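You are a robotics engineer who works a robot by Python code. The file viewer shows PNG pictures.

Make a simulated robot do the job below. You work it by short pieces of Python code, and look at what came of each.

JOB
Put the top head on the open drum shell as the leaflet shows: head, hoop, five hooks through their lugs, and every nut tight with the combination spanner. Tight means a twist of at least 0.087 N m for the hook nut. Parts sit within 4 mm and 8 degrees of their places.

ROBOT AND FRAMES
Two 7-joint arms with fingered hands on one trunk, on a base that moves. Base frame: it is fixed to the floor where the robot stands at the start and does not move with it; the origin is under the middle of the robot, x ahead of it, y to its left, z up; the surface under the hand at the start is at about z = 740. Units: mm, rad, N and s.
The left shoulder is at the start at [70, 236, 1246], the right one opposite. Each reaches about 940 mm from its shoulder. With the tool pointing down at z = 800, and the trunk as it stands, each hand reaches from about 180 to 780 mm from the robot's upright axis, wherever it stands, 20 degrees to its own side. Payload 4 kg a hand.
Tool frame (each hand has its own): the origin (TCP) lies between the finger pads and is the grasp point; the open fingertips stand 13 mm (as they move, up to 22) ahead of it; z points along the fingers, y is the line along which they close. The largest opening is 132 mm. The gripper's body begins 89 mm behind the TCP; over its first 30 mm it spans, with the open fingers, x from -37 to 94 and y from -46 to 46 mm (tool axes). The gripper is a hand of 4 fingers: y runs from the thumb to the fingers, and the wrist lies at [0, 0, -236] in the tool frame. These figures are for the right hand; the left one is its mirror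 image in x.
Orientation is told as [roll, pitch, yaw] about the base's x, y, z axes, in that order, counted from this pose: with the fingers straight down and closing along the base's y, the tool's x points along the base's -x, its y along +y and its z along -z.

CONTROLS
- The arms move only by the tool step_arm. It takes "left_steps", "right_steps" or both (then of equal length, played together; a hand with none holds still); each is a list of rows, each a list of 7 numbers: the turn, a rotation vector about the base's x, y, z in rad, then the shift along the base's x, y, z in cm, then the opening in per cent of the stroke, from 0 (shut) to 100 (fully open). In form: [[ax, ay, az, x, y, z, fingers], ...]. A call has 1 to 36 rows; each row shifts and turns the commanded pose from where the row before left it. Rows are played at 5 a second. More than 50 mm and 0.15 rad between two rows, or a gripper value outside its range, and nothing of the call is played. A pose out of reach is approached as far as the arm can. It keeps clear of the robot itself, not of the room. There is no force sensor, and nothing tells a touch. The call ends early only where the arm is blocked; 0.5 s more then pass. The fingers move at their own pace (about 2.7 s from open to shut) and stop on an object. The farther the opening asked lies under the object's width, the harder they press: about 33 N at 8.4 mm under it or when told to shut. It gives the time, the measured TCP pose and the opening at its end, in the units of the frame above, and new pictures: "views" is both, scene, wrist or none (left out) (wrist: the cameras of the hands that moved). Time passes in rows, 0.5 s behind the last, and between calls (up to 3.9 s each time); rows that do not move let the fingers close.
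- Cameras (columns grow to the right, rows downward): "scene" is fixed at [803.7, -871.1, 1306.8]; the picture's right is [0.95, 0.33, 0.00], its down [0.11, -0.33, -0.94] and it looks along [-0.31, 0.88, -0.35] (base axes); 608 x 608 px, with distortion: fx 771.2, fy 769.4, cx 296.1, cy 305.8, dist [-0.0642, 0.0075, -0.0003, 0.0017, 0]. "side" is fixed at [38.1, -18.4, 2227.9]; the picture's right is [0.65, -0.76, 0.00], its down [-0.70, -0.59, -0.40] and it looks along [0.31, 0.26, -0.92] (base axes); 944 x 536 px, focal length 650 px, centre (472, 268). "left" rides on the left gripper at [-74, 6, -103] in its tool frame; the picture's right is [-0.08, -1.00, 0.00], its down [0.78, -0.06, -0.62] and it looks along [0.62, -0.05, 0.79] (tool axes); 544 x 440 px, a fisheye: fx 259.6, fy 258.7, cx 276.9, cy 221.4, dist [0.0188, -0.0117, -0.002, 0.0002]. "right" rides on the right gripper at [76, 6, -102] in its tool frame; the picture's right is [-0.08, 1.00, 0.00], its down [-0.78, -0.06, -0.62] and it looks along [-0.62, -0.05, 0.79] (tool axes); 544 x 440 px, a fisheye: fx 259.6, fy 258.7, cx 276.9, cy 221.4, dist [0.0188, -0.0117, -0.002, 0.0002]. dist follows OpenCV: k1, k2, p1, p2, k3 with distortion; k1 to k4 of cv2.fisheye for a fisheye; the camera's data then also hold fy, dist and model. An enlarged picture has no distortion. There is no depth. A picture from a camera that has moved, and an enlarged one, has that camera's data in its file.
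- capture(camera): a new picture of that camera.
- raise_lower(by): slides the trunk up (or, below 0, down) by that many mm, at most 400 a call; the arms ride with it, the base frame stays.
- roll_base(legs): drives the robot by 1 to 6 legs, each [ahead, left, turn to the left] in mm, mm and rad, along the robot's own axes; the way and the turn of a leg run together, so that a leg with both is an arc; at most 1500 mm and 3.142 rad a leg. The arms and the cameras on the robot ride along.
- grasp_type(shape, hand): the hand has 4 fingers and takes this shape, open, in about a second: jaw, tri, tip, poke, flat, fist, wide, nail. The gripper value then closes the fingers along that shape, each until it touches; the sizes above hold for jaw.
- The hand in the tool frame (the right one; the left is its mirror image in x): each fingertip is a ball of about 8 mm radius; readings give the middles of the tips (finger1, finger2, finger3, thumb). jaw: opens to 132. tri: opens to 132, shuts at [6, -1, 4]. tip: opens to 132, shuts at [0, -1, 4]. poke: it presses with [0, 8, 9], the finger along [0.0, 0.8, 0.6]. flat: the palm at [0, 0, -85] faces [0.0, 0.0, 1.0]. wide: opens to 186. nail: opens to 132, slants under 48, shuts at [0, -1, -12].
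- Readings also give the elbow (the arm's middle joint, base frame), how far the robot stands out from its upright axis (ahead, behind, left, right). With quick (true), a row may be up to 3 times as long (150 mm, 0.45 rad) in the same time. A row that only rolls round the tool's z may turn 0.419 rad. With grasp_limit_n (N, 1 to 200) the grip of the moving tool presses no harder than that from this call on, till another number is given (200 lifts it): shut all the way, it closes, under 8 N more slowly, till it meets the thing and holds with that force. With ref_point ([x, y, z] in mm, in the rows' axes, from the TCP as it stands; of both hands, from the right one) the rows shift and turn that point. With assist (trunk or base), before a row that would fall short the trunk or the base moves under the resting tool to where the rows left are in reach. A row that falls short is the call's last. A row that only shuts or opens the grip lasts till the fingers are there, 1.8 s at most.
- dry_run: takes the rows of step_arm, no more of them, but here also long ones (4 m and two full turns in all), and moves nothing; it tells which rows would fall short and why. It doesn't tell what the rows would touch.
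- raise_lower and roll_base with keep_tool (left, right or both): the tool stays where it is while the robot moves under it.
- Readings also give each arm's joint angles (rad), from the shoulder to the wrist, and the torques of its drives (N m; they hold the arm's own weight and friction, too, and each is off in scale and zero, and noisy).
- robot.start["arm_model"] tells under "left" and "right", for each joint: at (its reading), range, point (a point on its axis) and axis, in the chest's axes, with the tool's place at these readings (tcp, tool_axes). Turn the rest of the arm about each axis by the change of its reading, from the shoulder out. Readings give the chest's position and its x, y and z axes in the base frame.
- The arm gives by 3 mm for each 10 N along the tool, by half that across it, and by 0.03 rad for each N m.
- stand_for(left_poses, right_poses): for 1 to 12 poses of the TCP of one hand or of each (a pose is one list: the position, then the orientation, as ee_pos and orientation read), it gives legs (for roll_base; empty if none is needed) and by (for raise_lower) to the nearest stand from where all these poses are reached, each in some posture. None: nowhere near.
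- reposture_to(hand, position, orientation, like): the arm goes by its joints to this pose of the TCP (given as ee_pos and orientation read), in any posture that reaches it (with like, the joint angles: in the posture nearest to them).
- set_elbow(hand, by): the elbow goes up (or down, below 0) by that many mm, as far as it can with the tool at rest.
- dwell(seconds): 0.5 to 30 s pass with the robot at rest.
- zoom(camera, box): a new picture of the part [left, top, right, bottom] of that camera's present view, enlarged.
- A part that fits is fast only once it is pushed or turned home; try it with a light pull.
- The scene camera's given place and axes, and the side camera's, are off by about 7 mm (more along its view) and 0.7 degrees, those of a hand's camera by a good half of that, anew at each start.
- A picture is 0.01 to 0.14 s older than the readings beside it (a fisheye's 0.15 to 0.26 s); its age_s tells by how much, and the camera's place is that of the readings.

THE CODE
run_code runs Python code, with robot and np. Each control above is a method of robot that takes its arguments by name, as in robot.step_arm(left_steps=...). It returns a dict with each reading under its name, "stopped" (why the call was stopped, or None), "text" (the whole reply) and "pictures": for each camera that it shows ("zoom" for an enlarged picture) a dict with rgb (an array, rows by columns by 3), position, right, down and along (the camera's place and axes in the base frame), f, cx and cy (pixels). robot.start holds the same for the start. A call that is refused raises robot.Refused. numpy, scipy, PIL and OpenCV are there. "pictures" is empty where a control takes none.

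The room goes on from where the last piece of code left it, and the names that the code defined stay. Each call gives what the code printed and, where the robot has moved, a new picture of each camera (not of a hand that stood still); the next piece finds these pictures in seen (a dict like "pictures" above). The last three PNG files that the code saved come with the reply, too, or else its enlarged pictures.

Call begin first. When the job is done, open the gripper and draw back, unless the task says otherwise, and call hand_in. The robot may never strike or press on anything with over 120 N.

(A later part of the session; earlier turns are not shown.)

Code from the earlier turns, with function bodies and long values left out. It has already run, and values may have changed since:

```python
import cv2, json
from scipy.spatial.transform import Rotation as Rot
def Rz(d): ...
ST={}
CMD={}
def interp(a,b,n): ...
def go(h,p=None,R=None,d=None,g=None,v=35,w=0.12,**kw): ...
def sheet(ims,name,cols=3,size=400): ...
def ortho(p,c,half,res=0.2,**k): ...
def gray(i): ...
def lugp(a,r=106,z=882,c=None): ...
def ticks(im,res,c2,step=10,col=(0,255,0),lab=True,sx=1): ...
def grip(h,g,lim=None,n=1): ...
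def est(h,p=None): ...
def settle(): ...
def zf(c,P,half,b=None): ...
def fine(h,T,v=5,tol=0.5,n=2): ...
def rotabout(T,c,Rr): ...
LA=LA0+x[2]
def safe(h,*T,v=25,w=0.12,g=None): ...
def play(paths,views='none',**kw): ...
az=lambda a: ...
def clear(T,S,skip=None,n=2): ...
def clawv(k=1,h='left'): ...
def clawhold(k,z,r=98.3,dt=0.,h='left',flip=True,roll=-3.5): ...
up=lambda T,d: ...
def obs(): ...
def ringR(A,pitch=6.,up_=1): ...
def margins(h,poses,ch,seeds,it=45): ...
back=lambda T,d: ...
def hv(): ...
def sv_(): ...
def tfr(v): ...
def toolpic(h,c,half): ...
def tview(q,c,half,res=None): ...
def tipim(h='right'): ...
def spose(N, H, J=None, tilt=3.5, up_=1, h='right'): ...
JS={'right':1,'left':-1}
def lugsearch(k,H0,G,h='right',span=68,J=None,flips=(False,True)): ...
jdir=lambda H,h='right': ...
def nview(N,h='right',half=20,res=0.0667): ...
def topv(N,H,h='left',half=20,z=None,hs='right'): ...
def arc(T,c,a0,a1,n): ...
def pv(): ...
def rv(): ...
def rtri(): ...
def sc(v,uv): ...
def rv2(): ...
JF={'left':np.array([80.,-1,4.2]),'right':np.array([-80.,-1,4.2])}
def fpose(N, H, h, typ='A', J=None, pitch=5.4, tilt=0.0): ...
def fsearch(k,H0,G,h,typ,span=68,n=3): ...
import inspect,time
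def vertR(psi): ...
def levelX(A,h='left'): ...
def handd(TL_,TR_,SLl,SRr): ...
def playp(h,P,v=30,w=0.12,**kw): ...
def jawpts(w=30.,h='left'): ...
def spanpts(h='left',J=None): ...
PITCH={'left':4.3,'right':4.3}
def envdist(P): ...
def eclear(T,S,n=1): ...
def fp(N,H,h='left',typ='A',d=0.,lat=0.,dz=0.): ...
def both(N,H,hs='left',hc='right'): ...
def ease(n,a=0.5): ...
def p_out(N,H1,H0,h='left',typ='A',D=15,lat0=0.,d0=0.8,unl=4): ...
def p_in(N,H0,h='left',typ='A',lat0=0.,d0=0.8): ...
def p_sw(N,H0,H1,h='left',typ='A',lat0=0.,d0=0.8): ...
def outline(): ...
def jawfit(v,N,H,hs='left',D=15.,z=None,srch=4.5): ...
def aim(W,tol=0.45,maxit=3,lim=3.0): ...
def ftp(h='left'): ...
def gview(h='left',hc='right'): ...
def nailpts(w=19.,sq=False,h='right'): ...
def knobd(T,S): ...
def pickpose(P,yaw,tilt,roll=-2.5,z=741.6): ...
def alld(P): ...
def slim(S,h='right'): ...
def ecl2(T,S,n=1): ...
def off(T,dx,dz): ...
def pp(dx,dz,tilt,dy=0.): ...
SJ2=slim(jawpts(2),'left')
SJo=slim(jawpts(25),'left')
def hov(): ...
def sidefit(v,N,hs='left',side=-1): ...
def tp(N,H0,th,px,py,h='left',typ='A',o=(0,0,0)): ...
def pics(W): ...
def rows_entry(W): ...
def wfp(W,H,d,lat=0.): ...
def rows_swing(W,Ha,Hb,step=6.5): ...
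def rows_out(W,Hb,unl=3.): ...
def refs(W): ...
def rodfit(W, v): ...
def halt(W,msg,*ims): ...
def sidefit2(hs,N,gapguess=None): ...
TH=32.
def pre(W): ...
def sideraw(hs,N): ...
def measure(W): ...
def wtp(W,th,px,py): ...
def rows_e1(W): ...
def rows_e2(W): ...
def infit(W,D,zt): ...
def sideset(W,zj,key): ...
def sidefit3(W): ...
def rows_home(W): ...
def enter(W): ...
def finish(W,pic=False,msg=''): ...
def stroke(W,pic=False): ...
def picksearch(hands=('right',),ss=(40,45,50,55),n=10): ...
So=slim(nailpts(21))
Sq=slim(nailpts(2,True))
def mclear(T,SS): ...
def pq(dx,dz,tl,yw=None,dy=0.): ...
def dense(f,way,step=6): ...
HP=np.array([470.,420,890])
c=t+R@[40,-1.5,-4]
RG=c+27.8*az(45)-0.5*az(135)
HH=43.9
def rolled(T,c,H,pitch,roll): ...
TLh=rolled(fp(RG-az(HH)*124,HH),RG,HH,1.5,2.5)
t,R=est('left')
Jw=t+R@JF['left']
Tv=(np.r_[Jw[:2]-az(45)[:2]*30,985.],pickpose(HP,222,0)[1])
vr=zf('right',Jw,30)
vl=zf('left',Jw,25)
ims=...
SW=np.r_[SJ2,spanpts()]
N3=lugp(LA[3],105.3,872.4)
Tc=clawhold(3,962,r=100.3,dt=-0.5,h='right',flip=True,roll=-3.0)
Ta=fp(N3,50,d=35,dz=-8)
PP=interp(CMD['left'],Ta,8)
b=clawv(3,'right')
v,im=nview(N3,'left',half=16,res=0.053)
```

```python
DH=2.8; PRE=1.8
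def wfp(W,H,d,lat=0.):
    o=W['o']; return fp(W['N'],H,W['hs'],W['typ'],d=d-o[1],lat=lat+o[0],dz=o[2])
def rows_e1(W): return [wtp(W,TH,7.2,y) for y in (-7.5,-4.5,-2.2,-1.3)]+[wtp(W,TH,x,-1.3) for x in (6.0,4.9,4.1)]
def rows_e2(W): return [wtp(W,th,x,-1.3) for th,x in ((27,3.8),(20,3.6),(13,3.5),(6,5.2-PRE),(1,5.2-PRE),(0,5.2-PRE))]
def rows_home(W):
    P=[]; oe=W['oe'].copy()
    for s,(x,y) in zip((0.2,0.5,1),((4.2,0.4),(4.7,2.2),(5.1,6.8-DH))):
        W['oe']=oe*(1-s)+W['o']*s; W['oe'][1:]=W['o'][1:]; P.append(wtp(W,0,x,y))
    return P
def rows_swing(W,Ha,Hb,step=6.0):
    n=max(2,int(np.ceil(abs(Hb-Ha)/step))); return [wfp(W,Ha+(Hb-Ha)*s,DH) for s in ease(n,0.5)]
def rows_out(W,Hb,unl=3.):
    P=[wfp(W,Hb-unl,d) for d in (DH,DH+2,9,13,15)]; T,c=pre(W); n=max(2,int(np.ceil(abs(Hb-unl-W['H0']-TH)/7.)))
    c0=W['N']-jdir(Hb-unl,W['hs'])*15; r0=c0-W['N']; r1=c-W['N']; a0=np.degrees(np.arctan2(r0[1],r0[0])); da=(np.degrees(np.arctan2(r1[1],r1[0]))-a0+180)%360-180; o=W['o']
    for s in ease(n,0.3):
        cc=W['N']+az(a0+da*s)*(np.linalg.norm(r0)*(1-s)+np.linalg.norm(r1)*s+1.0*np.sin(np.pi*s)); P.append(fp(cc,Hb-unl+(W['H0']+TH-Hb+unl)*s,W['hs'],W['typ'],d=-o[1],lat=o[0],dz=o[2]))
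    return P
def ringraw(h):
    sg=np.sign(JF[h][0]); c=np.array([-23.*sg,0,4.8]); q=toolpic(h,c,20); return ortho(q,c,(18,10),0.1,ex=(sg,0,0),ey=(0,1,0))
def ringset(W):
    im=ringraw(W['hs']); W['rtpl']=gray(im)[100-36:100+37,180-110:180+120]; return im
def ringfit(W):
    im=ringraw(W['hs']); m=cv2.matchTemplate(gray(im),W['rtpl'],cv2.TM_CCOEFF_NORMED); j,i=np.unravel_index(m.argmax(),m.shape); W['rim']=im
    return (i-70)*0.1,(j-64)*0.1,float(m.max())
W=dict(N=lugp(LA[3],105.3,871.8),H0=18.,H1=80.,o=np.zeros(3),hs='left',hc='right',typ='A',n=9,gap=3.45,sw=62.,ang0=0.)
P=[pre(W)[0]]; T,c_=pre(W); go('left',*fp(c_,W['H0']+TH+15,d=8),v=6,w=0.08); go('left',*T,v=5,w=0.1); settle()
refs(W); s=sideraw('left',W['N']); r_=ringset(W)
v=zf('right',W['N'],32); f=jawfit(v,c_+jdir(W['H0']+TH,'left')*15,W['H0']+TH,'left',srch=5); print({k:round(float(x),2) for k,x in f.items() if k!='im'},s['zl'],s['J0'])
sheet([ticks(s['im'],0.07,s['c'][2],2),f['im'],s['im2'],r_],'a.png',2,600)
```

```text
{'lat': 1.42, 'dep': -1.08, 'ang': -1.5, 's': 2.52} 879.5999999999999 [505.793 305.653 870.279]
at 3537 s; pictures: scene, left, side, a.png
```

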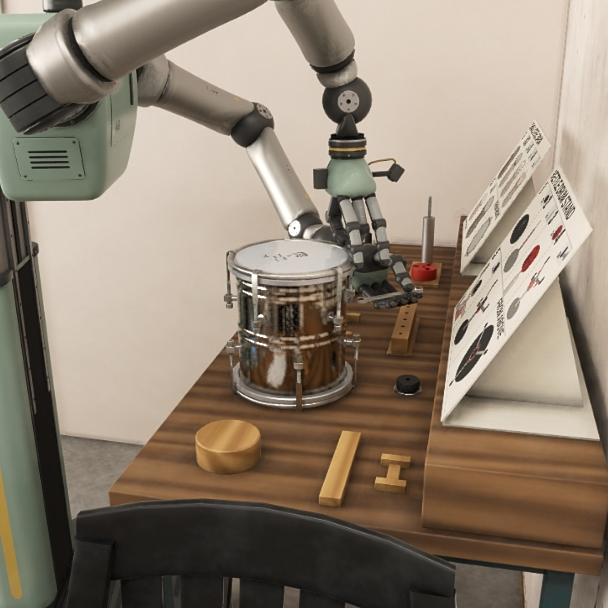

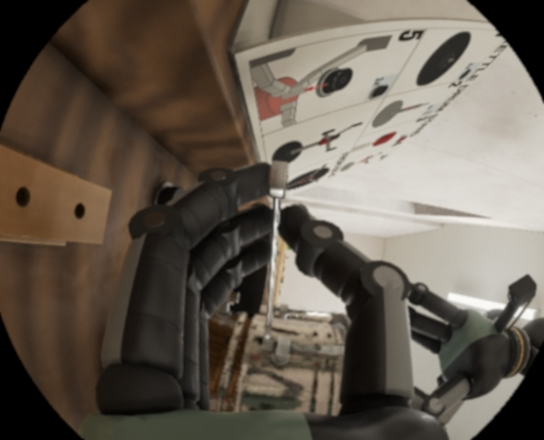

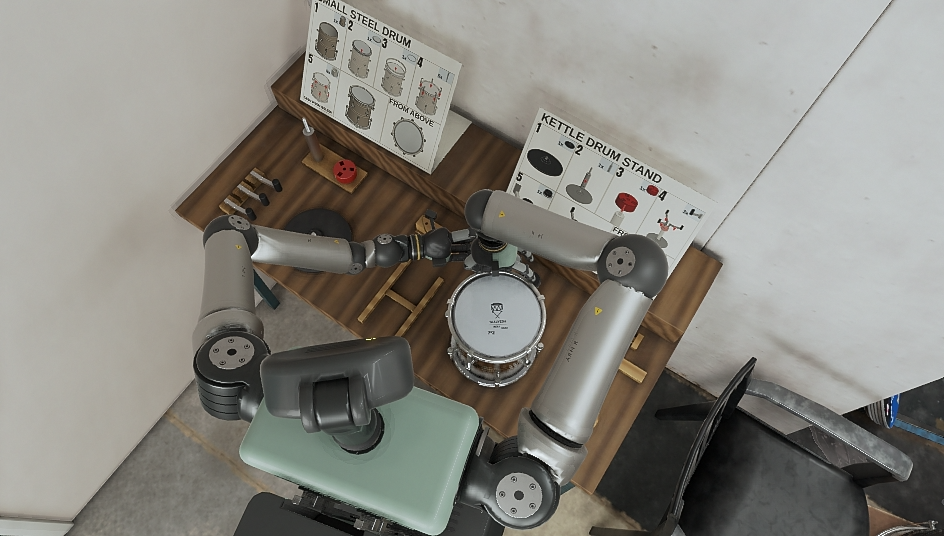

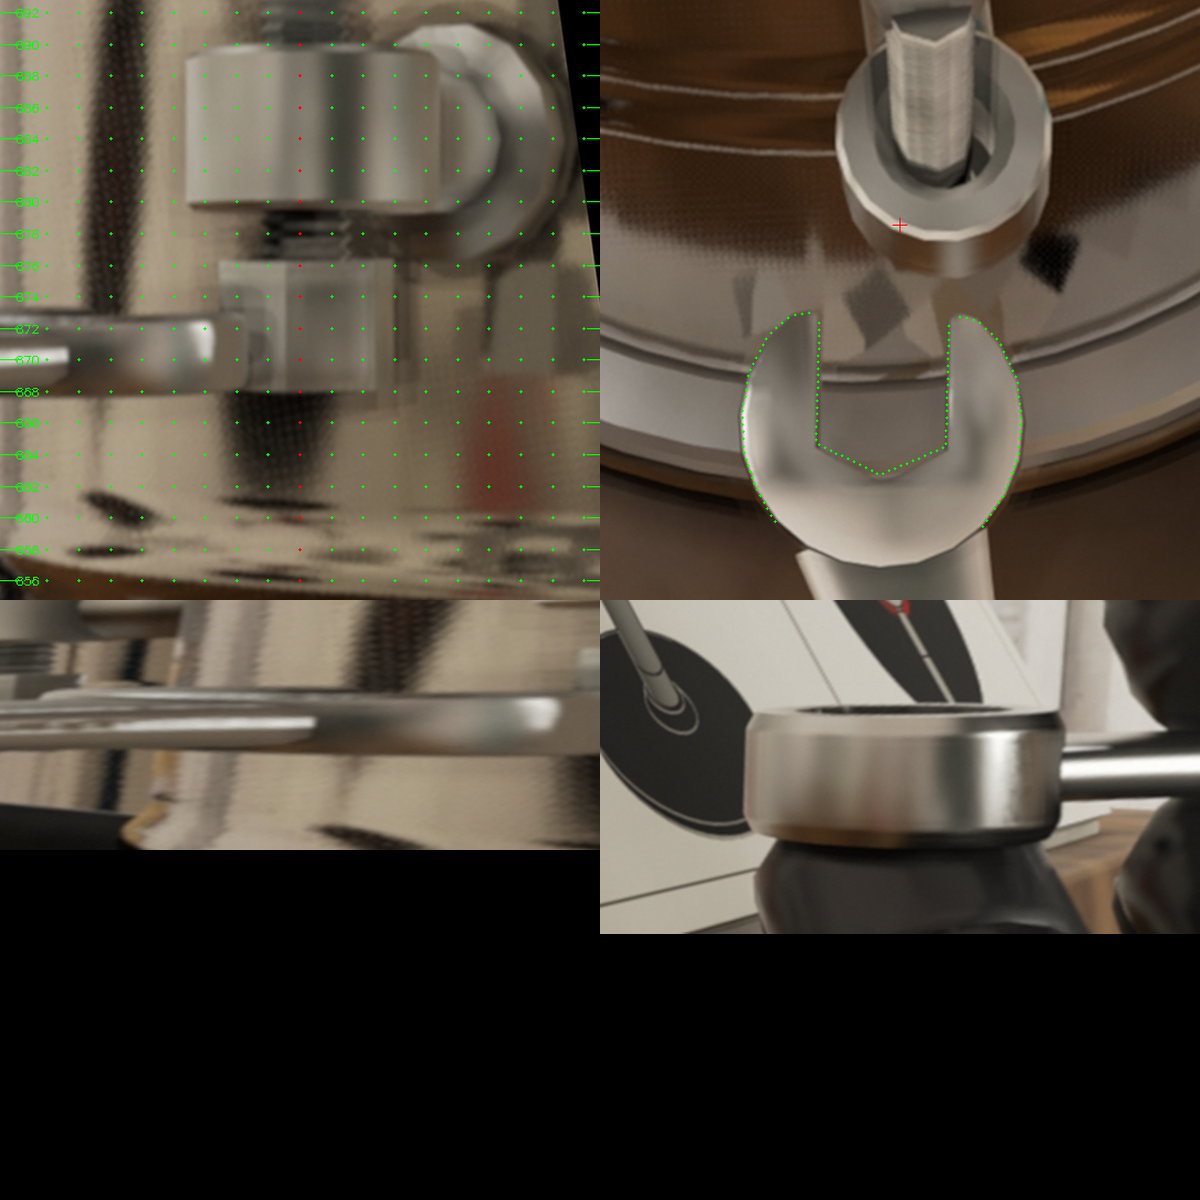

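```python
W['tpls']=[]; sideset(W,870.25,'tpls')
def enter(W):
    hs=W['hs']; f,s=measure(W); W['f'],W['s']=f,s; zt=879.8-max(W['gap'],0)-4-W.get('low',0.6); dz=zt-s['zj']
    rd,rs,ld,ls,et,er=rodfit(W,W['v']); ft=np.array(ST[hs+'_fingertips']); rx,ry,rsc=ringfit(W)
    msg='n%d g%.2f lat %.1f dep %.1f dz %.1f(%.2f) a %.1f s %.1f| rod %.1f %.1f lug %.1f %.1f| ring %.1f %.1f(%.2f) fy %s'%(W['n'],W['gap'],f['lat'],f['dep'],dz,s['sc'],f['ang'],f['s'],*rd,*ld,rx,ry,rsc,ft[:,1])
    if f['s']<1.5 or abs(f['lat'])>W.get('latmax',4.2) or abs(f['dep'])>2.8 or abs(dz)>4.5 or s['sc']<0.55 or abs(f['ang']-W.get('ang0',1.))>4.5 or np.abs(ld).max()>1.0 or ft[1,1]-ft[3,1]<12.5 or abs(rx)>1.6 or rsc<0.6: halt(W,msg,f['im'],s['im'],W['rim'])
    W['o']+=np.array([0,f['dep']*0.9,dz*0.9]); W['oe']=W['o']+[-f['lat'],0,0]
    W['N']=np.r_[(W['N0']+(et*rd[0]*1.25+er*np.clip(rd[1],-0.7,1.5)*0.8 if rs>0.6 else 0))[:2],W['N'][2]]
    play({hs:[wtp(W,TH,7.2,-7.5)]+rows_e1(W)+rows_e2(W)})
    s2=sidefit3(W); z2=s2['zj'] if s2['sc']>0.7 else zt; g=infit(W,8.1,z2); W['g'],W['s2']=g,s2; rd2,_,ld2=g['rod'][:3]
    rel=g['lat']+(rd2[0]-rd[0])*1.25*(et@(Rz(-90)@jdir(W['H0'],hs)))      # jaws against the nut, sideways
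    msg+='| in: rel %.1f dep %.1f dz %.1f(%.2f) a %.1f s %.1f rod %.1f %.1f'%(rel,g['dep'],zt-s2['zj'],s2['sc'],g['ang'],g['s'],*rd2); W['msg']=msg
    if g['s']<1.0 or g['dep']>1.3 or not -0.5<rel-W.get('rel0',0.)<0.75 or np.abs(ld2).max()>1.0 or abs(zt-z2)>3.6 or s2['sc']<W.get('scmin',0.): halt(W,msg,g['im'],s2['im'])
    W['o'][2]+=0.5*(zt-z2); W['o'][1]+=0.4*g['dep']
    return msg
msg=enter(W); print(msg); sheet([W['g']['im'],ticks(W['s2']['im'],0.07,W['N'][2]+2,2)],'a.png',2,600); print(ringfit(W))
```

```text
Traceback (most recent call last):
  File "code481", line 16, in <module>
    msg=enter(W); print(msg); sheet([W['g']['im'],ticks(W['s2']['im'],0.07,W['N'][2]+2,2)],'a.png',2,600); print(ringfit(W))
  File "code481", line 13, in enter
    if g['s']<1.0 or g['dep']>1.3 or not -0.5<rel-W.get('rel0',0.)<0.75 or np.abs(ld2).max()>1.0 or abs(zt-z2)>3.6 or s2['sc']<W.get('scmin',0.): halt(W,msg,g['im'],s2['im'])
                                                                                                                                                  ~~~~^^^^^^^^^^^^^^^^^^^^^^^^
  File "code463", line 15, in halt
    sheet(list(ims),'c.png',2,600); raise RuntimeError(msg)
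                                    ^^^^^^^^^^^^^^^^^^^^^^^
RuntimeError: n9 g3.45 lat 1.5 dep -1.2 dz 1.3(1.00) a -1.5 s 2.3| rod -0.0 -0.0 lug 0.0 -0.0| ring 0.0 0.0(1.00) fy [ 8.1  7.2  6.7 -9.1]| in: rel 0.8 dep 0.6 dz -1.7(0.77) a -3.5 s 1.7 rod -0.0 -0.2
at 3541 s; pictures: scene, left, side, c.png
```

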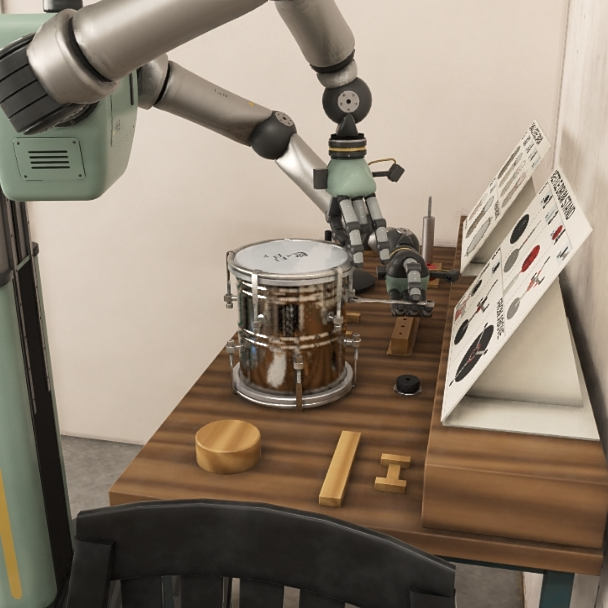

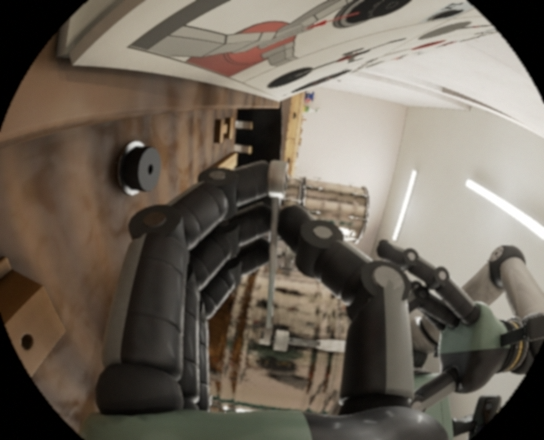

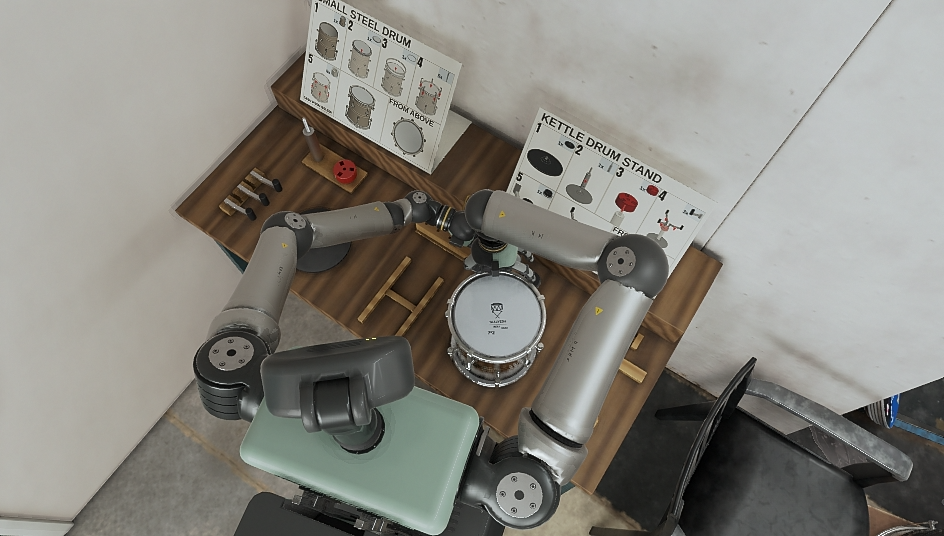

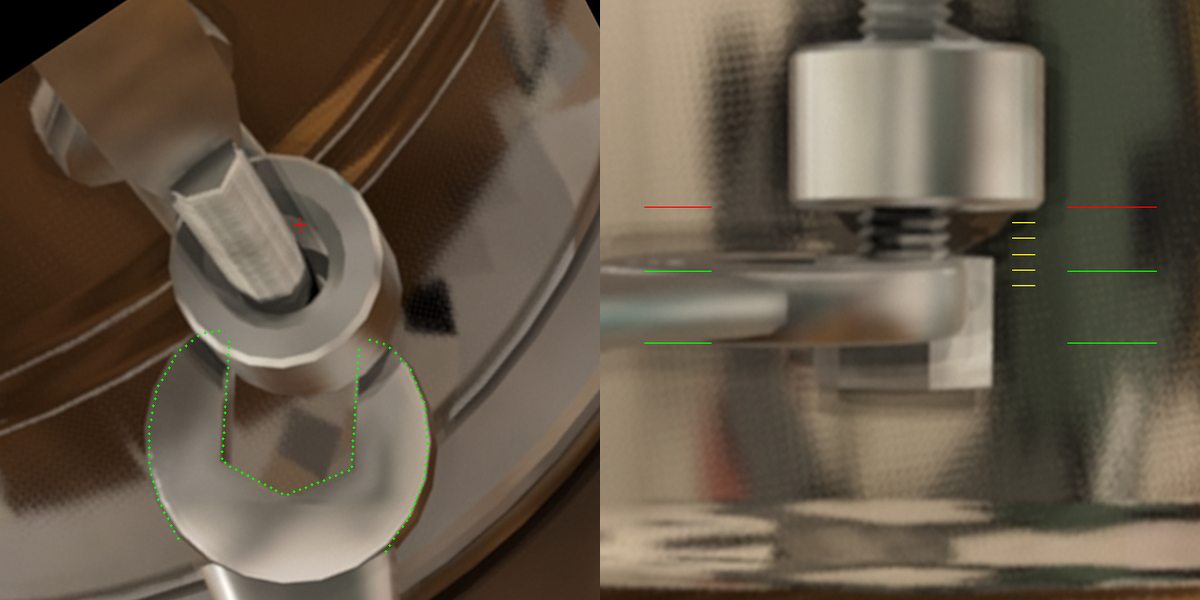

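```python
sideset(W,873.85,'tpls'); W['o'][2]-=1.2
P=rows_home(W); play({'left':P[:2]}); s2=sidefit3(W); g=infit(W,4.6,s2['zj']); print({k:round(float(x),2) for k,x in g.items() if k in('lat','dep','ang','s')},g['rod'][:4],s2['zj'],s2['sc'],ringfit(W)); ftp()
sheet([g['im'],s2['im']],'a.png',2,600)
```

```text
{'lat': 0.46, 'dep': 0.42, 'ang': -3.0, 's': 1.66} (array([ 0.011, -0.185]), 0.9681482315063477, array([-0.077, -0.098]), 0.7653515934944153) 871.4187427454535 0.9474353790283203 (np.float64(-0.4), np.float64(0.2), 0.501442015171051)
left w 0.2 fy [ 8.2  7.2  6.7 -9.1] fz [5.8 5.5 5.1 2.7] fx [-23.1  -0.5  22.7  -0.7]
at 3542 s; pictures: scene, left, side, a.png
```

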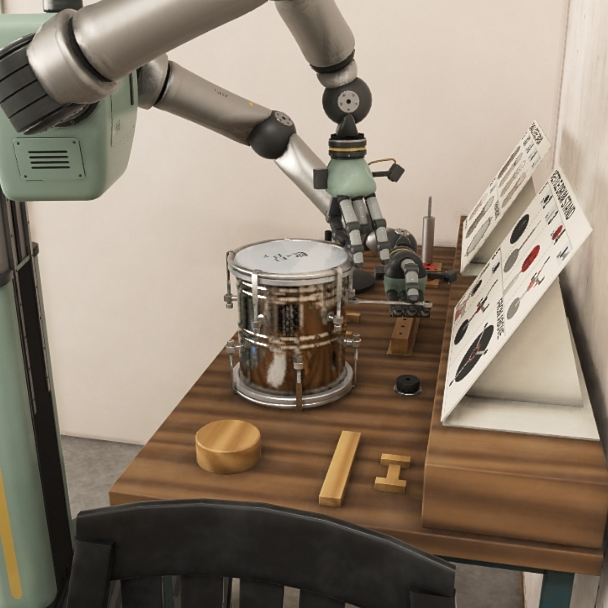

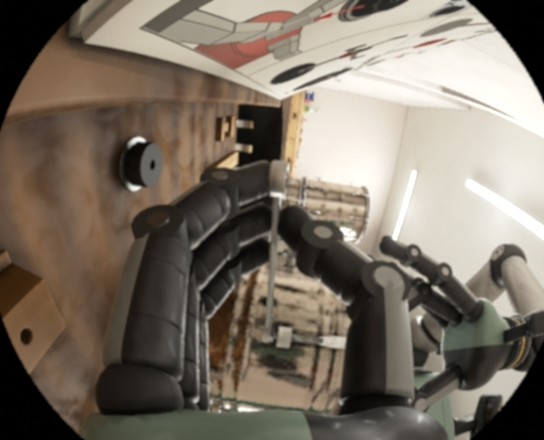

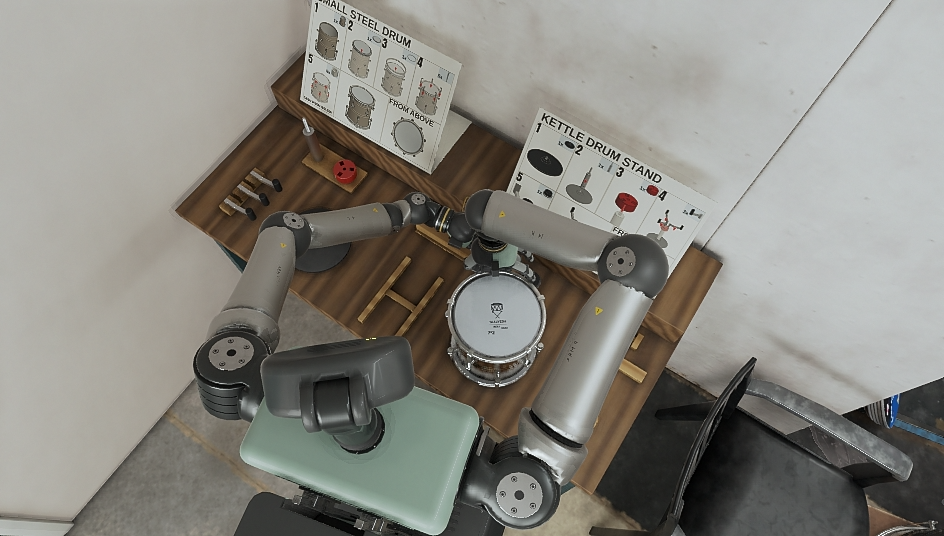

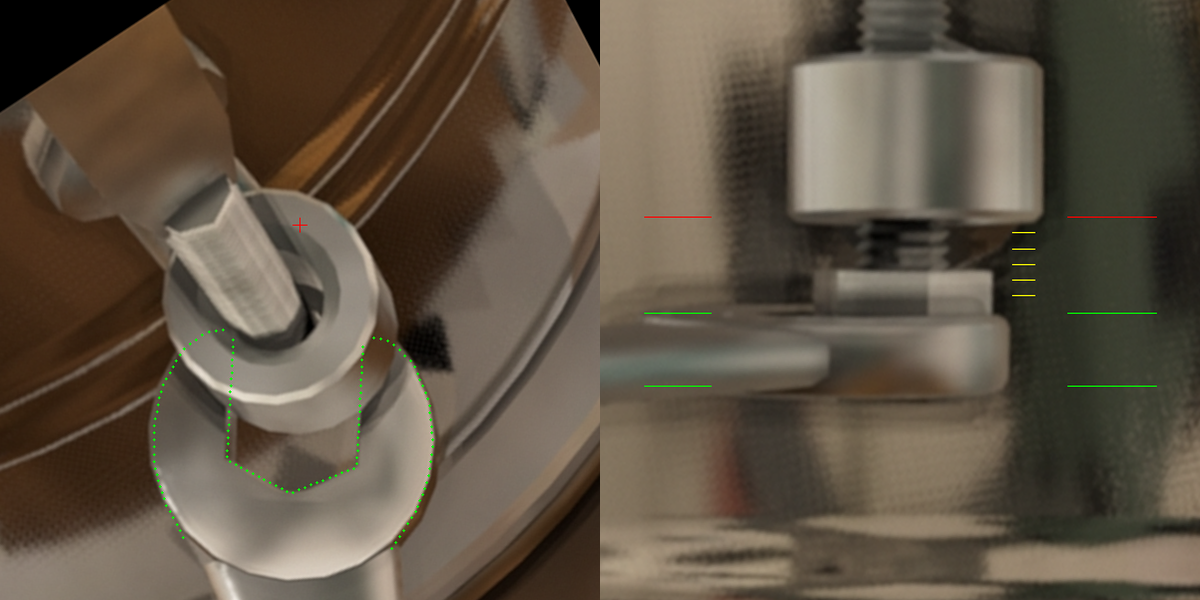

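```python
W['rel0']=0.45; W['oe']=W['o'].copy(); W['ang0']=-1.5
def finish(W,pic=False,msg='',home=True):
    hs=W['hs']; P=(rows_home(W) if home else [])+rows_swing(W,W['H0'],W['H1']); im=None; dg=(W['H1']-W['H0']-2)/360
    if pic: play({hs:P}); im=nview(W['N']+[0,0,2],hs,half=14,res=0.07)[1]; P=[]
    else: P+=[P[-1]]
    W['gap']-=dg; W['N']=W['N']+[0,0,min(dg,max(W['gap']+dg,0))]; W['n']+=1; W['H0']=W['H1']-W.get('sw',63.)
    play({hs:P+rows_out(W,W['H1'])}); print(msg,round(ST['time_s'])); return im
def stroke(W,pic=False): return finish(W,pic,enter(W))
go('left',*wfp(W,W['H0'],DH),v=2); ims=[finish(W,True,home=False)]
try:
    for i in range(3): ims+=[stroke(W,True),W['rim'],W['g']['im'],W['s2']['im']]
finally: sheet(ims[1:]+ims[:1],'a.png',4,380)
```

```text
3548
n10 g3.28 lat 0.4 dep -0.0 dz 0.2(0.92) a -2.5 s 2.5| rod 0.0 -0.1 lug -0.0 -0.1| ring -0.4 0.0(0.97) fy [ 7.4  7.2  6.7 -9.4]| in: rel 1.1 dep 0.0 dz 0.0(0.96) a -3.5 s 2.0 rod 0.1 -0.2 3559
n11 g3.12 lat -2.0 dep -2.0 dz 0.1(0.92) a -2.0 s 2.7| rod 0.1 -0.1 lug 0.0 -0.1| ring -0.5 -0.5(0.87) fy [ 7.4  7.2  6.7 -8.8]| in: rel 1.1 dep 0.8 dz -0.9(0.93) a -3.5 s 2.0 rod 0.1 -0.2 3569
n12 g2.95 lat 1.2 dep 0.8 dz -0.9(0.94) a -1.5 s 3.0| rod 0.2 -0.2 lug -0.0 -0.2| ring -0.4 -0.1(0.88) fy [ 7.1  7.2  5.7 -8.8]| in: rel 0.8 dep 0.9 dz -1.3(0.90) a -2.0 s 2.0 rod 0.1 -0.2 3579
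at 3579 s; pictures: scene, left, side, a.png
```

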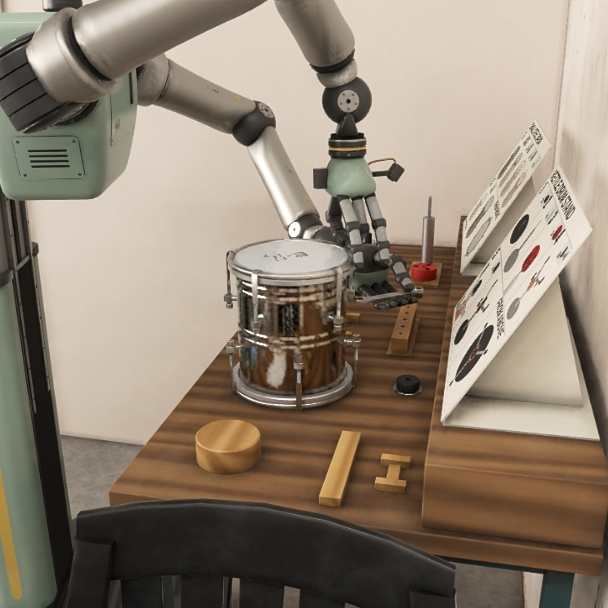

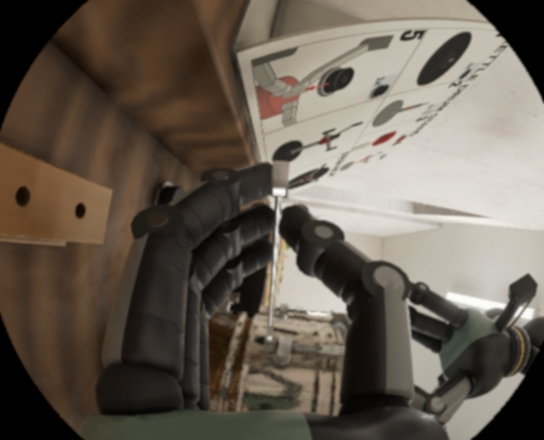

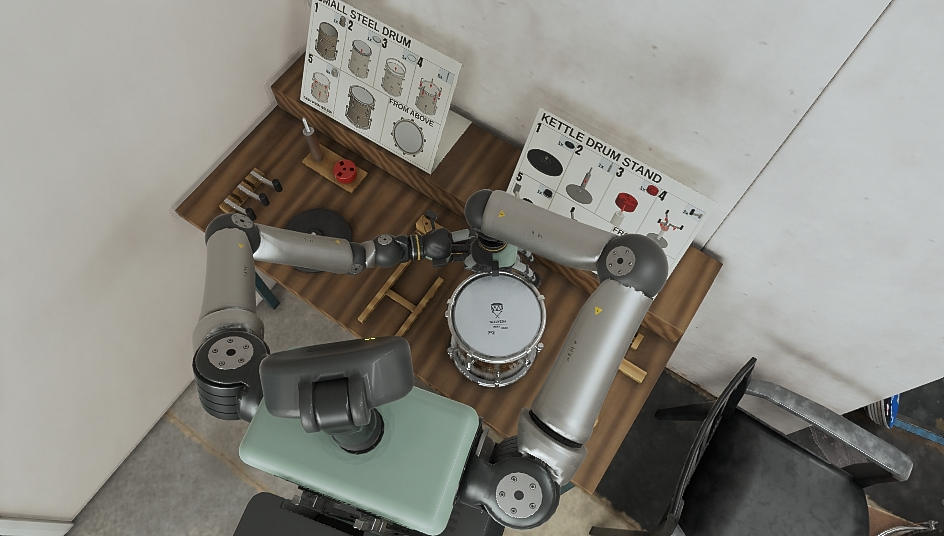

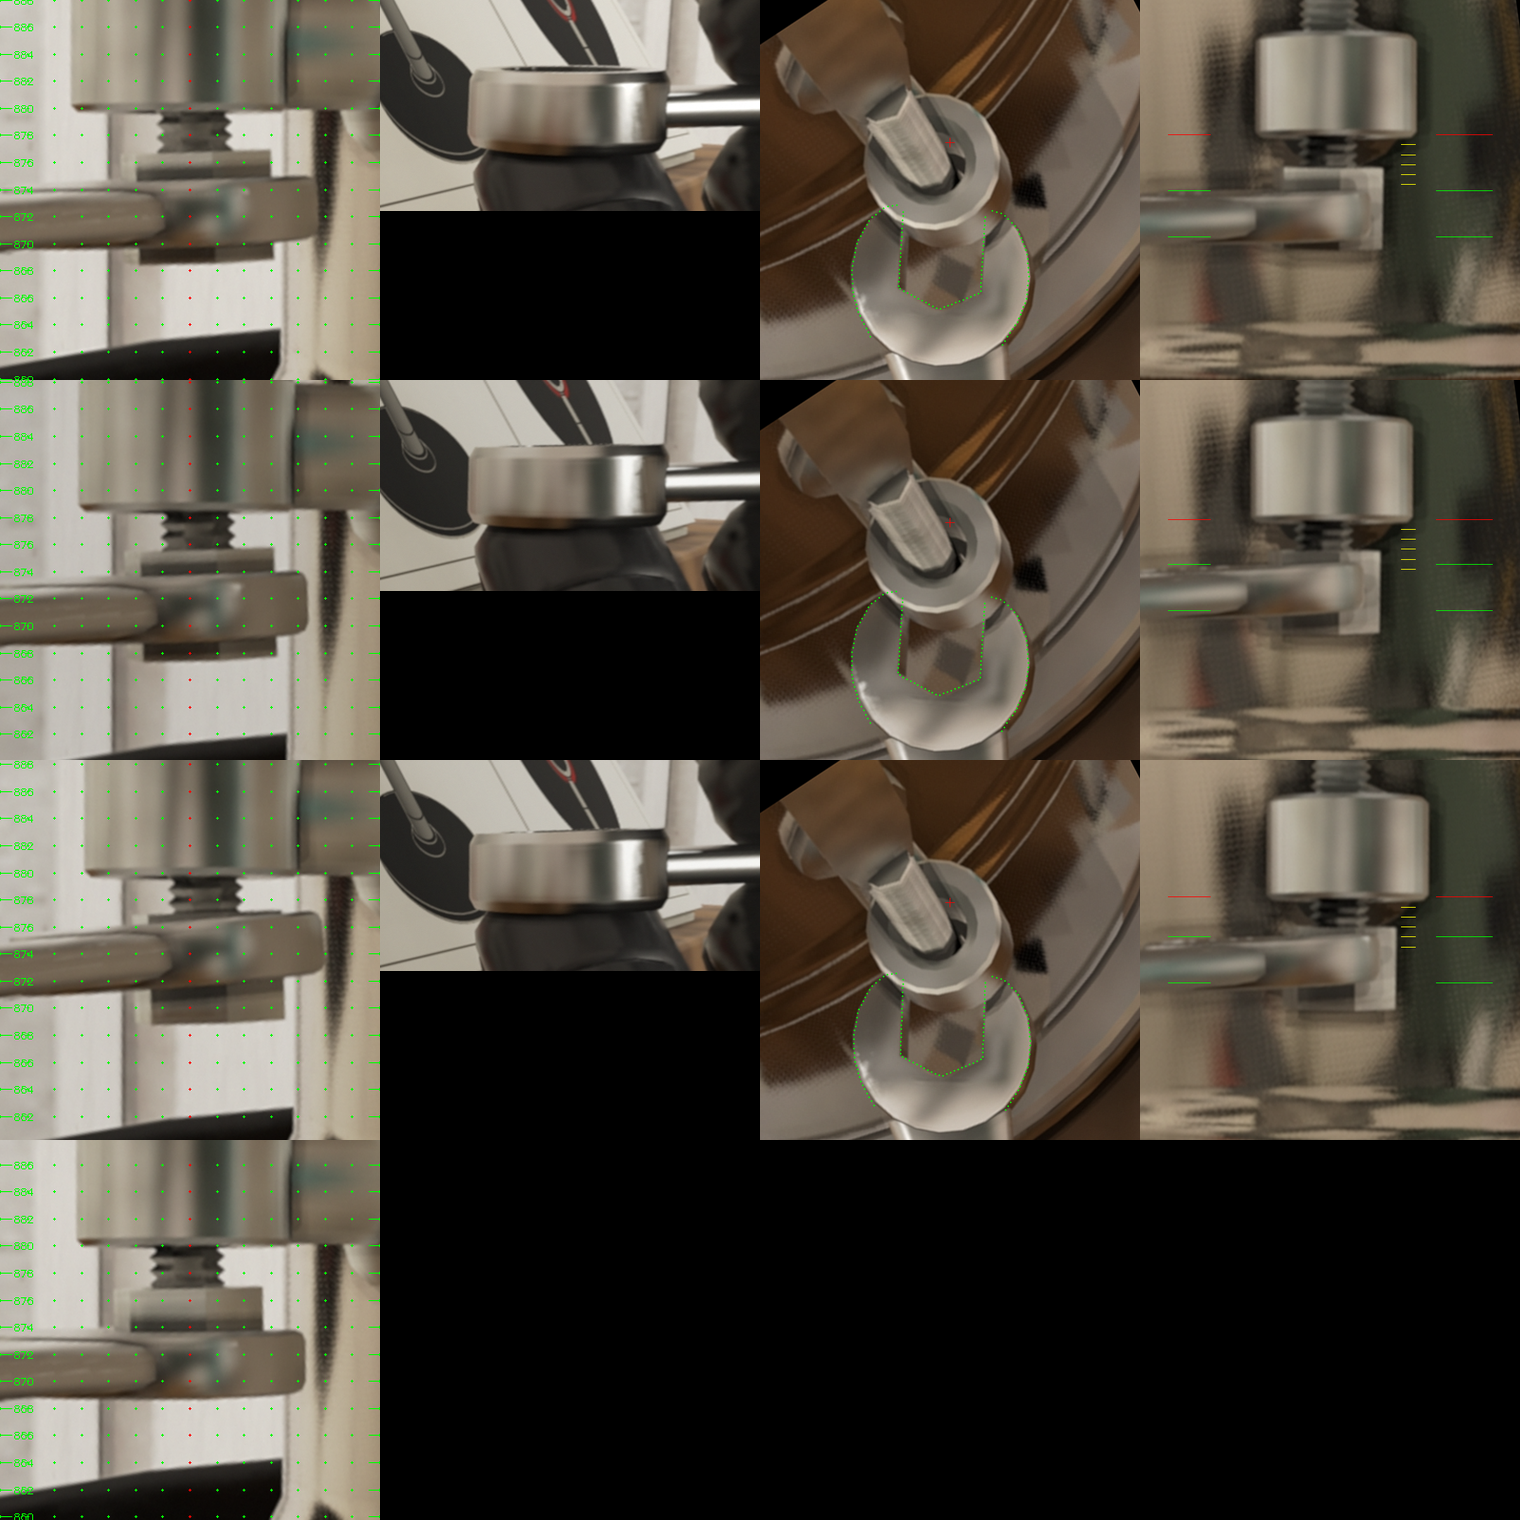

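```python
W['rel0']=0.75; W['gap']=2.75; PITCH['left']=5.5; W['low']=0.9
def run(W,n,every=2):
    ims=[]
    try:
        for i in range(n):
            im=stroke(W,(n-1-i)%every==0)
            if im is not None: ims.append(im)
    finally: sheet(ims+[W['rim'],W['s2']['im'],clawv(W['k'],W['hc'])],'a.png',4,380)
W['k']=3; go('left',*pre(W)[0],v=2,w=0.02); t0=time.time(); run(W,7); print(time.time()-t0,W['o'])
```

```text
Traceback (most recent call last):
  File "code484", line 6, in run
    im=stroke(W,(n-1-i)%every==0)
  File "code483", line 8, in stroke
    def stroke(W,pic=False): return finish(W,pic,enter(W))
                                                 ~~~~~^^^
  File "code481", line 13, in enter
    if g['s']<1.0 or g['dep']>1.3 or not -0.5<rel-W.get('rel0',0.)<0.75 or np.abs(ld2).max()>1.0 or abs(zt-z2)>3.6 or s2['sc']<W.get('scmin',0.): halt(W,msg,g['im'],s2['im'])
                                                                                                                                                  ~~~~^^^^^^^^^^^^^^^^^^^^^^^^
  File "code463", line 15, in halt
    sheet(list(ims),'c.png',2,600); raise RuntimeError(msg)
                                    ^^^^^^^^^^^^^^^^^^^^^^^
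RuntimeError: n13 g2.75 lat 2.5 dep -1.4 dz 1.0(0.87) a -1.5 s 2.7| rod 0.2 0.1 lug -0.1 -0.2| ring -0.7 -0.8(0.82) fy [  7.1   7.2   6.2 -10.2]| in: rel 1.2 dep 1.6 dz -0.2(0.87) a -2.0 s 2.1 rod 0.6 -0.4
at 3584 s; pictures: scene, left, side, c.png, a.png
```

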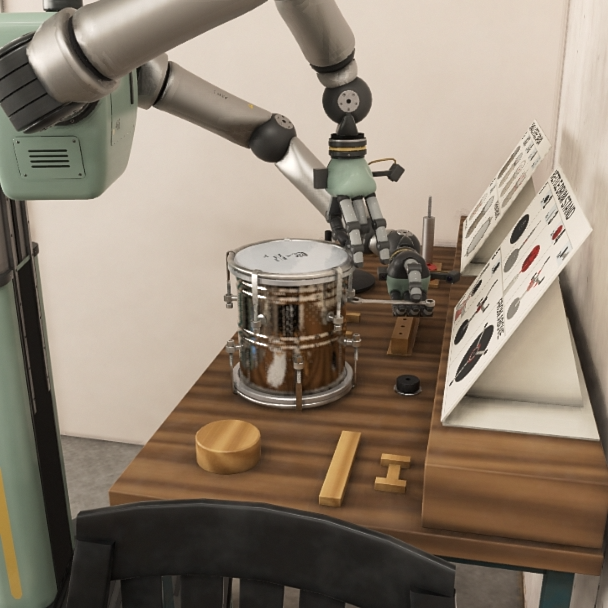

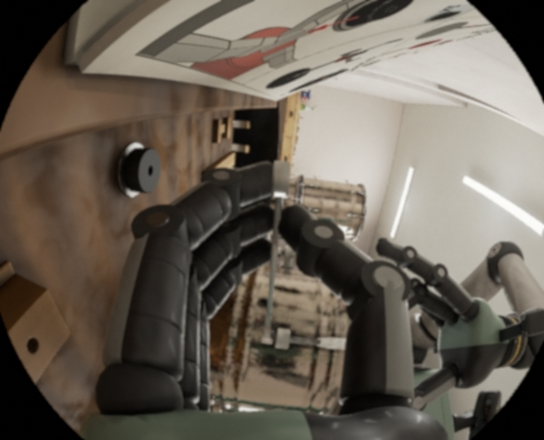

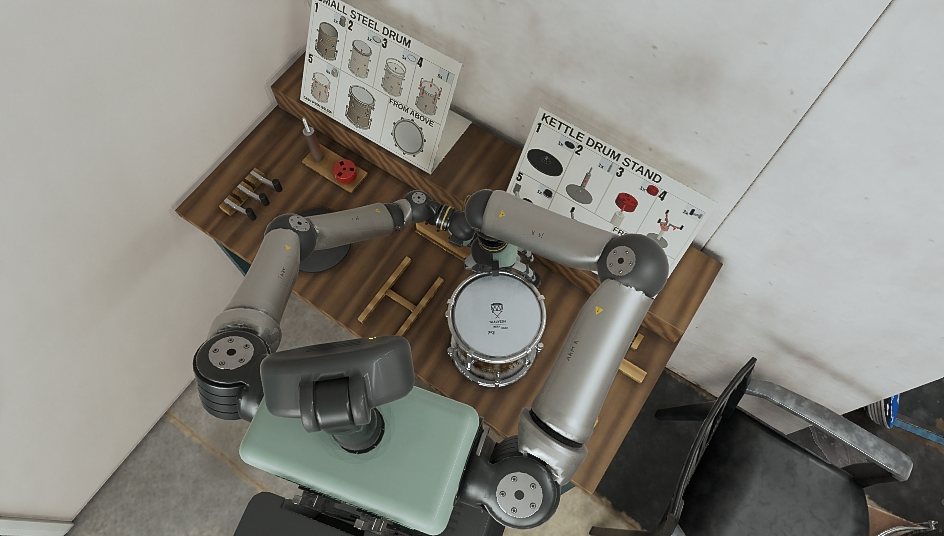

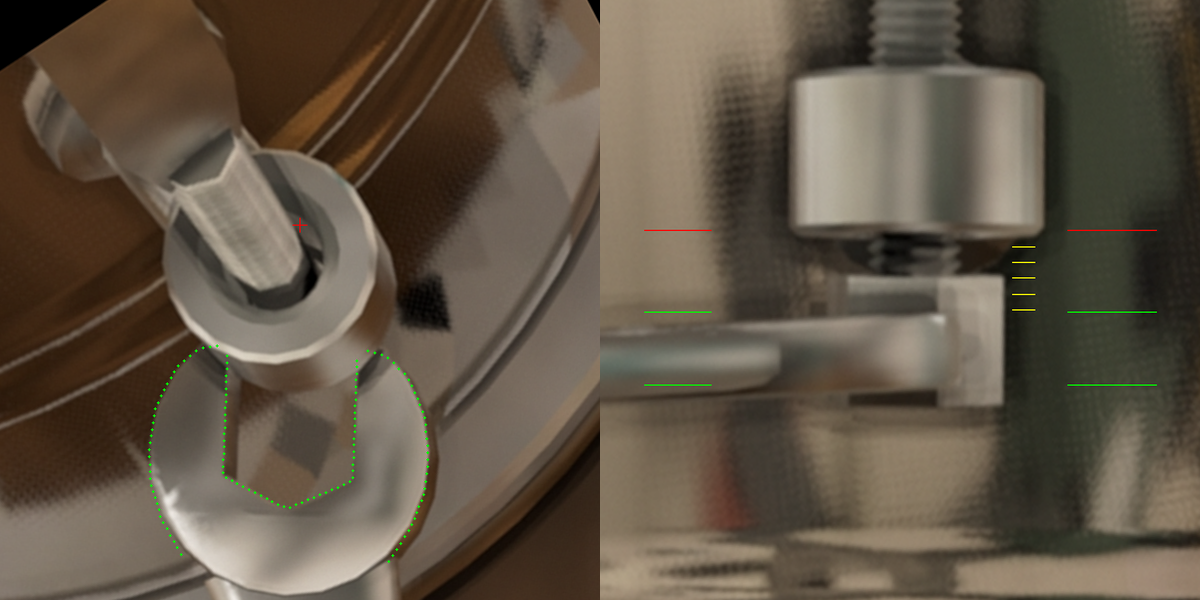

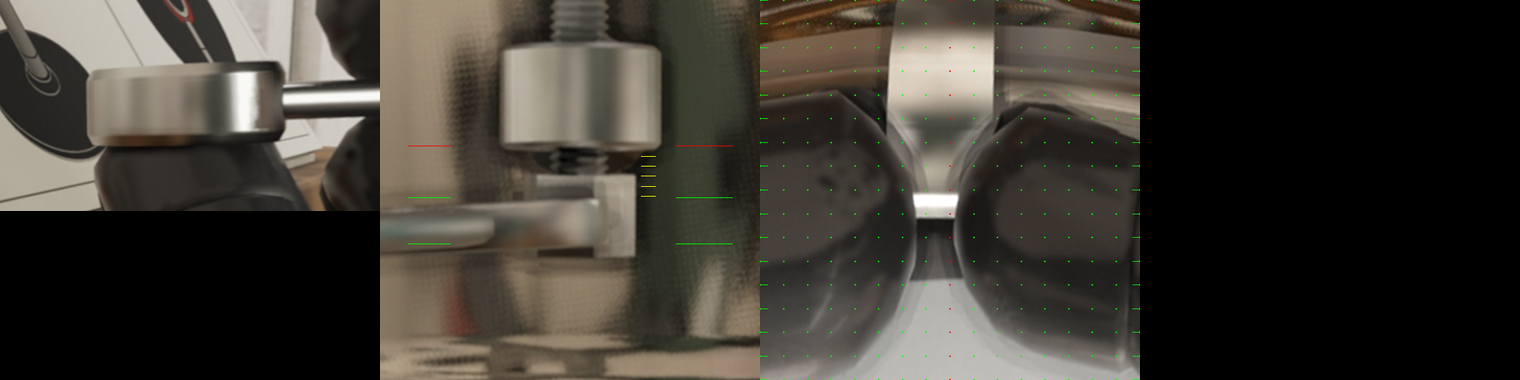

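```python
Y1=-0.6; PRE=2.1
def rows_e1(W): return [wtp(W,TH,7.5,y) for y in (-7.5,-4.5,-1.8,Y1)]+[wtp(W,TH,x,Y1) for x in (6.2,4.9,4.0)]
def rows_e2(W): return [wtp(W,th,x,Y1) for th,x in ((27,3.6),(20,3.3),(13,5.2-PRE),(6,5.2-PRE),(1,5.2-PRE),(0,5.2-PRE))]
def rows_home(W):
    P=[]; oe=W['oe'].copy()
    for s,(x,y) in zip((0.2,0.5,1),((4.0,0.8),(4.6,2.4),(5.1,6.8-DH))):
        W['oe']=oe*(1-s)+W['o']*s; W['oe'][2]=W['o'][2]; P.append(wtp(W,0,x,y))
    return P
def backout(W):
    hs=W['hs']; P=[wtp(W,0,x,y) for x,y in ((4.6,-3),(5.2,-6),(5.2,-9))]; W['oe']=W['o'].copy()
    P+=[wtp(W,th,x,y) for th,x,y in ((7,6,-10),(14,6.6,-10),(21,7,-9.5),(28,7.4,-9),(35,7.8,-8.5),(42,8.4,-8),(37,7.8,-7.8),(TH,7.2,-7.5))]; play({hs:P})
def enter1(W,extra=(0.,0.)):
    hs=W['hs']; f,s=measure(W); W['f'],W['s']=f,s; zt=879.8-max(W['gap'],0)-4-W.get('low',0.6); dz=zt-s['zj']
    rd,rs,ld,ls,et,er=rodfit(W,W['v']); ft=np.array(ST[hs+'_fingertips']); rx,ry,rsc=ringfit(W)
    msg='n%d g%.2f lat %.1f dep %.1f dz %.1f(%.2f) a %.1f s %.1f| rod %.1f %.1f lug %.1f %.1f| ring %.1f %.1f(%.2f) fy %s'%(W['n'],W['gap'],f['lat'],f['dep'],dz,s['sc'],f['ang'],f['s'],*rd,*ld,rx,ry,rsc,ft[:,1])
    if f['s']<1.5 or abs(f['lat'])>W.get('latmax',4.5) or abs(f['dep'])>3.6 or abs(dz)>4.5 or s['sc']<0.55 or abs(f['ang']-W.get('ang0',1.))>4.5 or np.abs(ld).max()>W.get('lugmax',1.0) or ft[1,1]-ft[3,1]<12.5 or abs(rx)>1.8 or rsc<0.55: halt(W,msg,f['im'],s['im'],W['rim'])
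    mb=W.setdefault('mb',np.array([0.,-0.9])); e=np.array([f['lat'],f['dep']])
    W['o'][2]+=dz*0.7; W['oe']=W['o']+[-(mb[0]+0.6*(e[0]-mb[0]))+extra[0],0.4*(e[1]-mb[1])+extra[1],0]; W['mb']=0.7*mb+0.3*e
    if rs<0.6: rd=ld.copy()
    W['N']=np.r_[(W['N0']+1.2*(et*rd[0]+er*rd[1]))[:2],W['N'][2]]
    play({hs:[wtp(W,TH,7.5,-7.5)]+rows_e1(W)+rows_e2(W)})
    s2=sidefit3(W); z2=s2['zj'] if s2['sc']>0.7 else zt; g=infit(W,6.8-Y1,z2); W['g'],W['s2']=g,s2; rd2,_,ld2=g['rod'][:3]
    ey=jdir(W['H0'],hs); ex=Rz(-90)@ey; u=1.2*(et*(rd2[0]-rd[0])+er*(rd2[1]-rd[1])); rel=g['lat']+u@ex-W.get('rel0',0.); dep=g['dep']+u@ey
    msg+='| in: rel %.1f dep %.1f dz %.1f(%.2f) a %.1f s %.1f u %.1f %.1f'%(rel,dep,zt-s2['zj'],s2['sc'],g['ang'],g['s'],u@ex,u@ey); W['msg']=msg
    if g['s']<1.0 or np.abs(ld2).max()>W.get('lugmax',1.0) or s2['sc']<W.get('scmin',0.): halt(W,msg,g['im'],s2['im'])
    W['o'][2]+=0.5*(zt-z2); de=W['oe'][1]-W['o'][1]; W['o'][1]+=0.4*(g['dep']+de-0.4*(e[1]-mb[1])); W['mb'][1]-=0
    good=dep<1.65 and -0.55<rel<0.7 and abs(zt-z2)<3.4 and u@ey<0.75
    return good,msg,rel,dep
def enter(W):
    ex_=(0.,0.)
    for k in range(3):
        good,msg,rel,dep=enter1(W,ex_)
        if good: return msg
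        print('  retry',msg)
        if k==2: halt(W,msg,W['g']['im'],W['s2']['im'])
        backout(W); ex_=(0.8 if rel<-0.3 else 0.,0.5 if dep>1 else 0.)
W['o'][1]=-1.1; W['rel0']=0.8; backout(W); run(W,6)
```

```text
n13 g2.75 lat 3.8 dep 0.0 dz -0.3(0.87) a -0.5 s 3.0| rod 0.4 -0.2 lug -0.0 -0.2| ring -0.3 -0.5(0.82) fy [ 7.1  7.2  7.1 -9.4]| in: rel 0.2 dep 1.4 dz -1.3(0.93) a -2.5 s 1.9 u 0.1 0.5 3596
Traceback (most recent call last):
  File "code483", line 8, in stroke
    def stroke(W,pic=False): return finish(W,pic,enter(W))
                                                 ~~~~~^^^
  File "code485", line 32, in enter
    good,msg,rel,dep=enter1(W,ex_)
                     ~~~~~~^^^^^^^
  File "code485", line 16, in enter1
    if f['s']<1.5 or abs(f['lat'])>W.get('latmax',4.5) or abs(f['dep'])>3.6 or abs(dz)>4.5 or s['sc']<0.55 or abs(f['ang']-W.get('ang0',1.))>4.5 or np.abs(ld).max()>W.get('lugmax',1.0) or ft[1,1]-ft[3,1]<12.5 or abs(rx)>1.8 or rsc<0.55: halt(W,msg,f['im'],s['im'],W['rim'])
                                                                                                                                                                                                                                             ~~~~^^^^^^^^^^^^^^^^^^^^^^^^^^^^^^^^
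  File "code463", line 15, in halt
    sheet(list(ims),'c.png',2,600); raise RuntimeError(msg)
                                    ^^^^^^^^^^^^^^^^^^^^^^^
RuntimeError: n14 g2.58 lat 1.2 dep 5.2 dz 6.1(0.46) a -1.5 s 2.0| rod 0.9 -0.8 lug 0.4 -0.6| ring -7.0 -2.2(0.57) fy [ 7.   5.4  4.8 -6.2]
at 3597 s; pictures: scene, left, side, c.png, a.png
```

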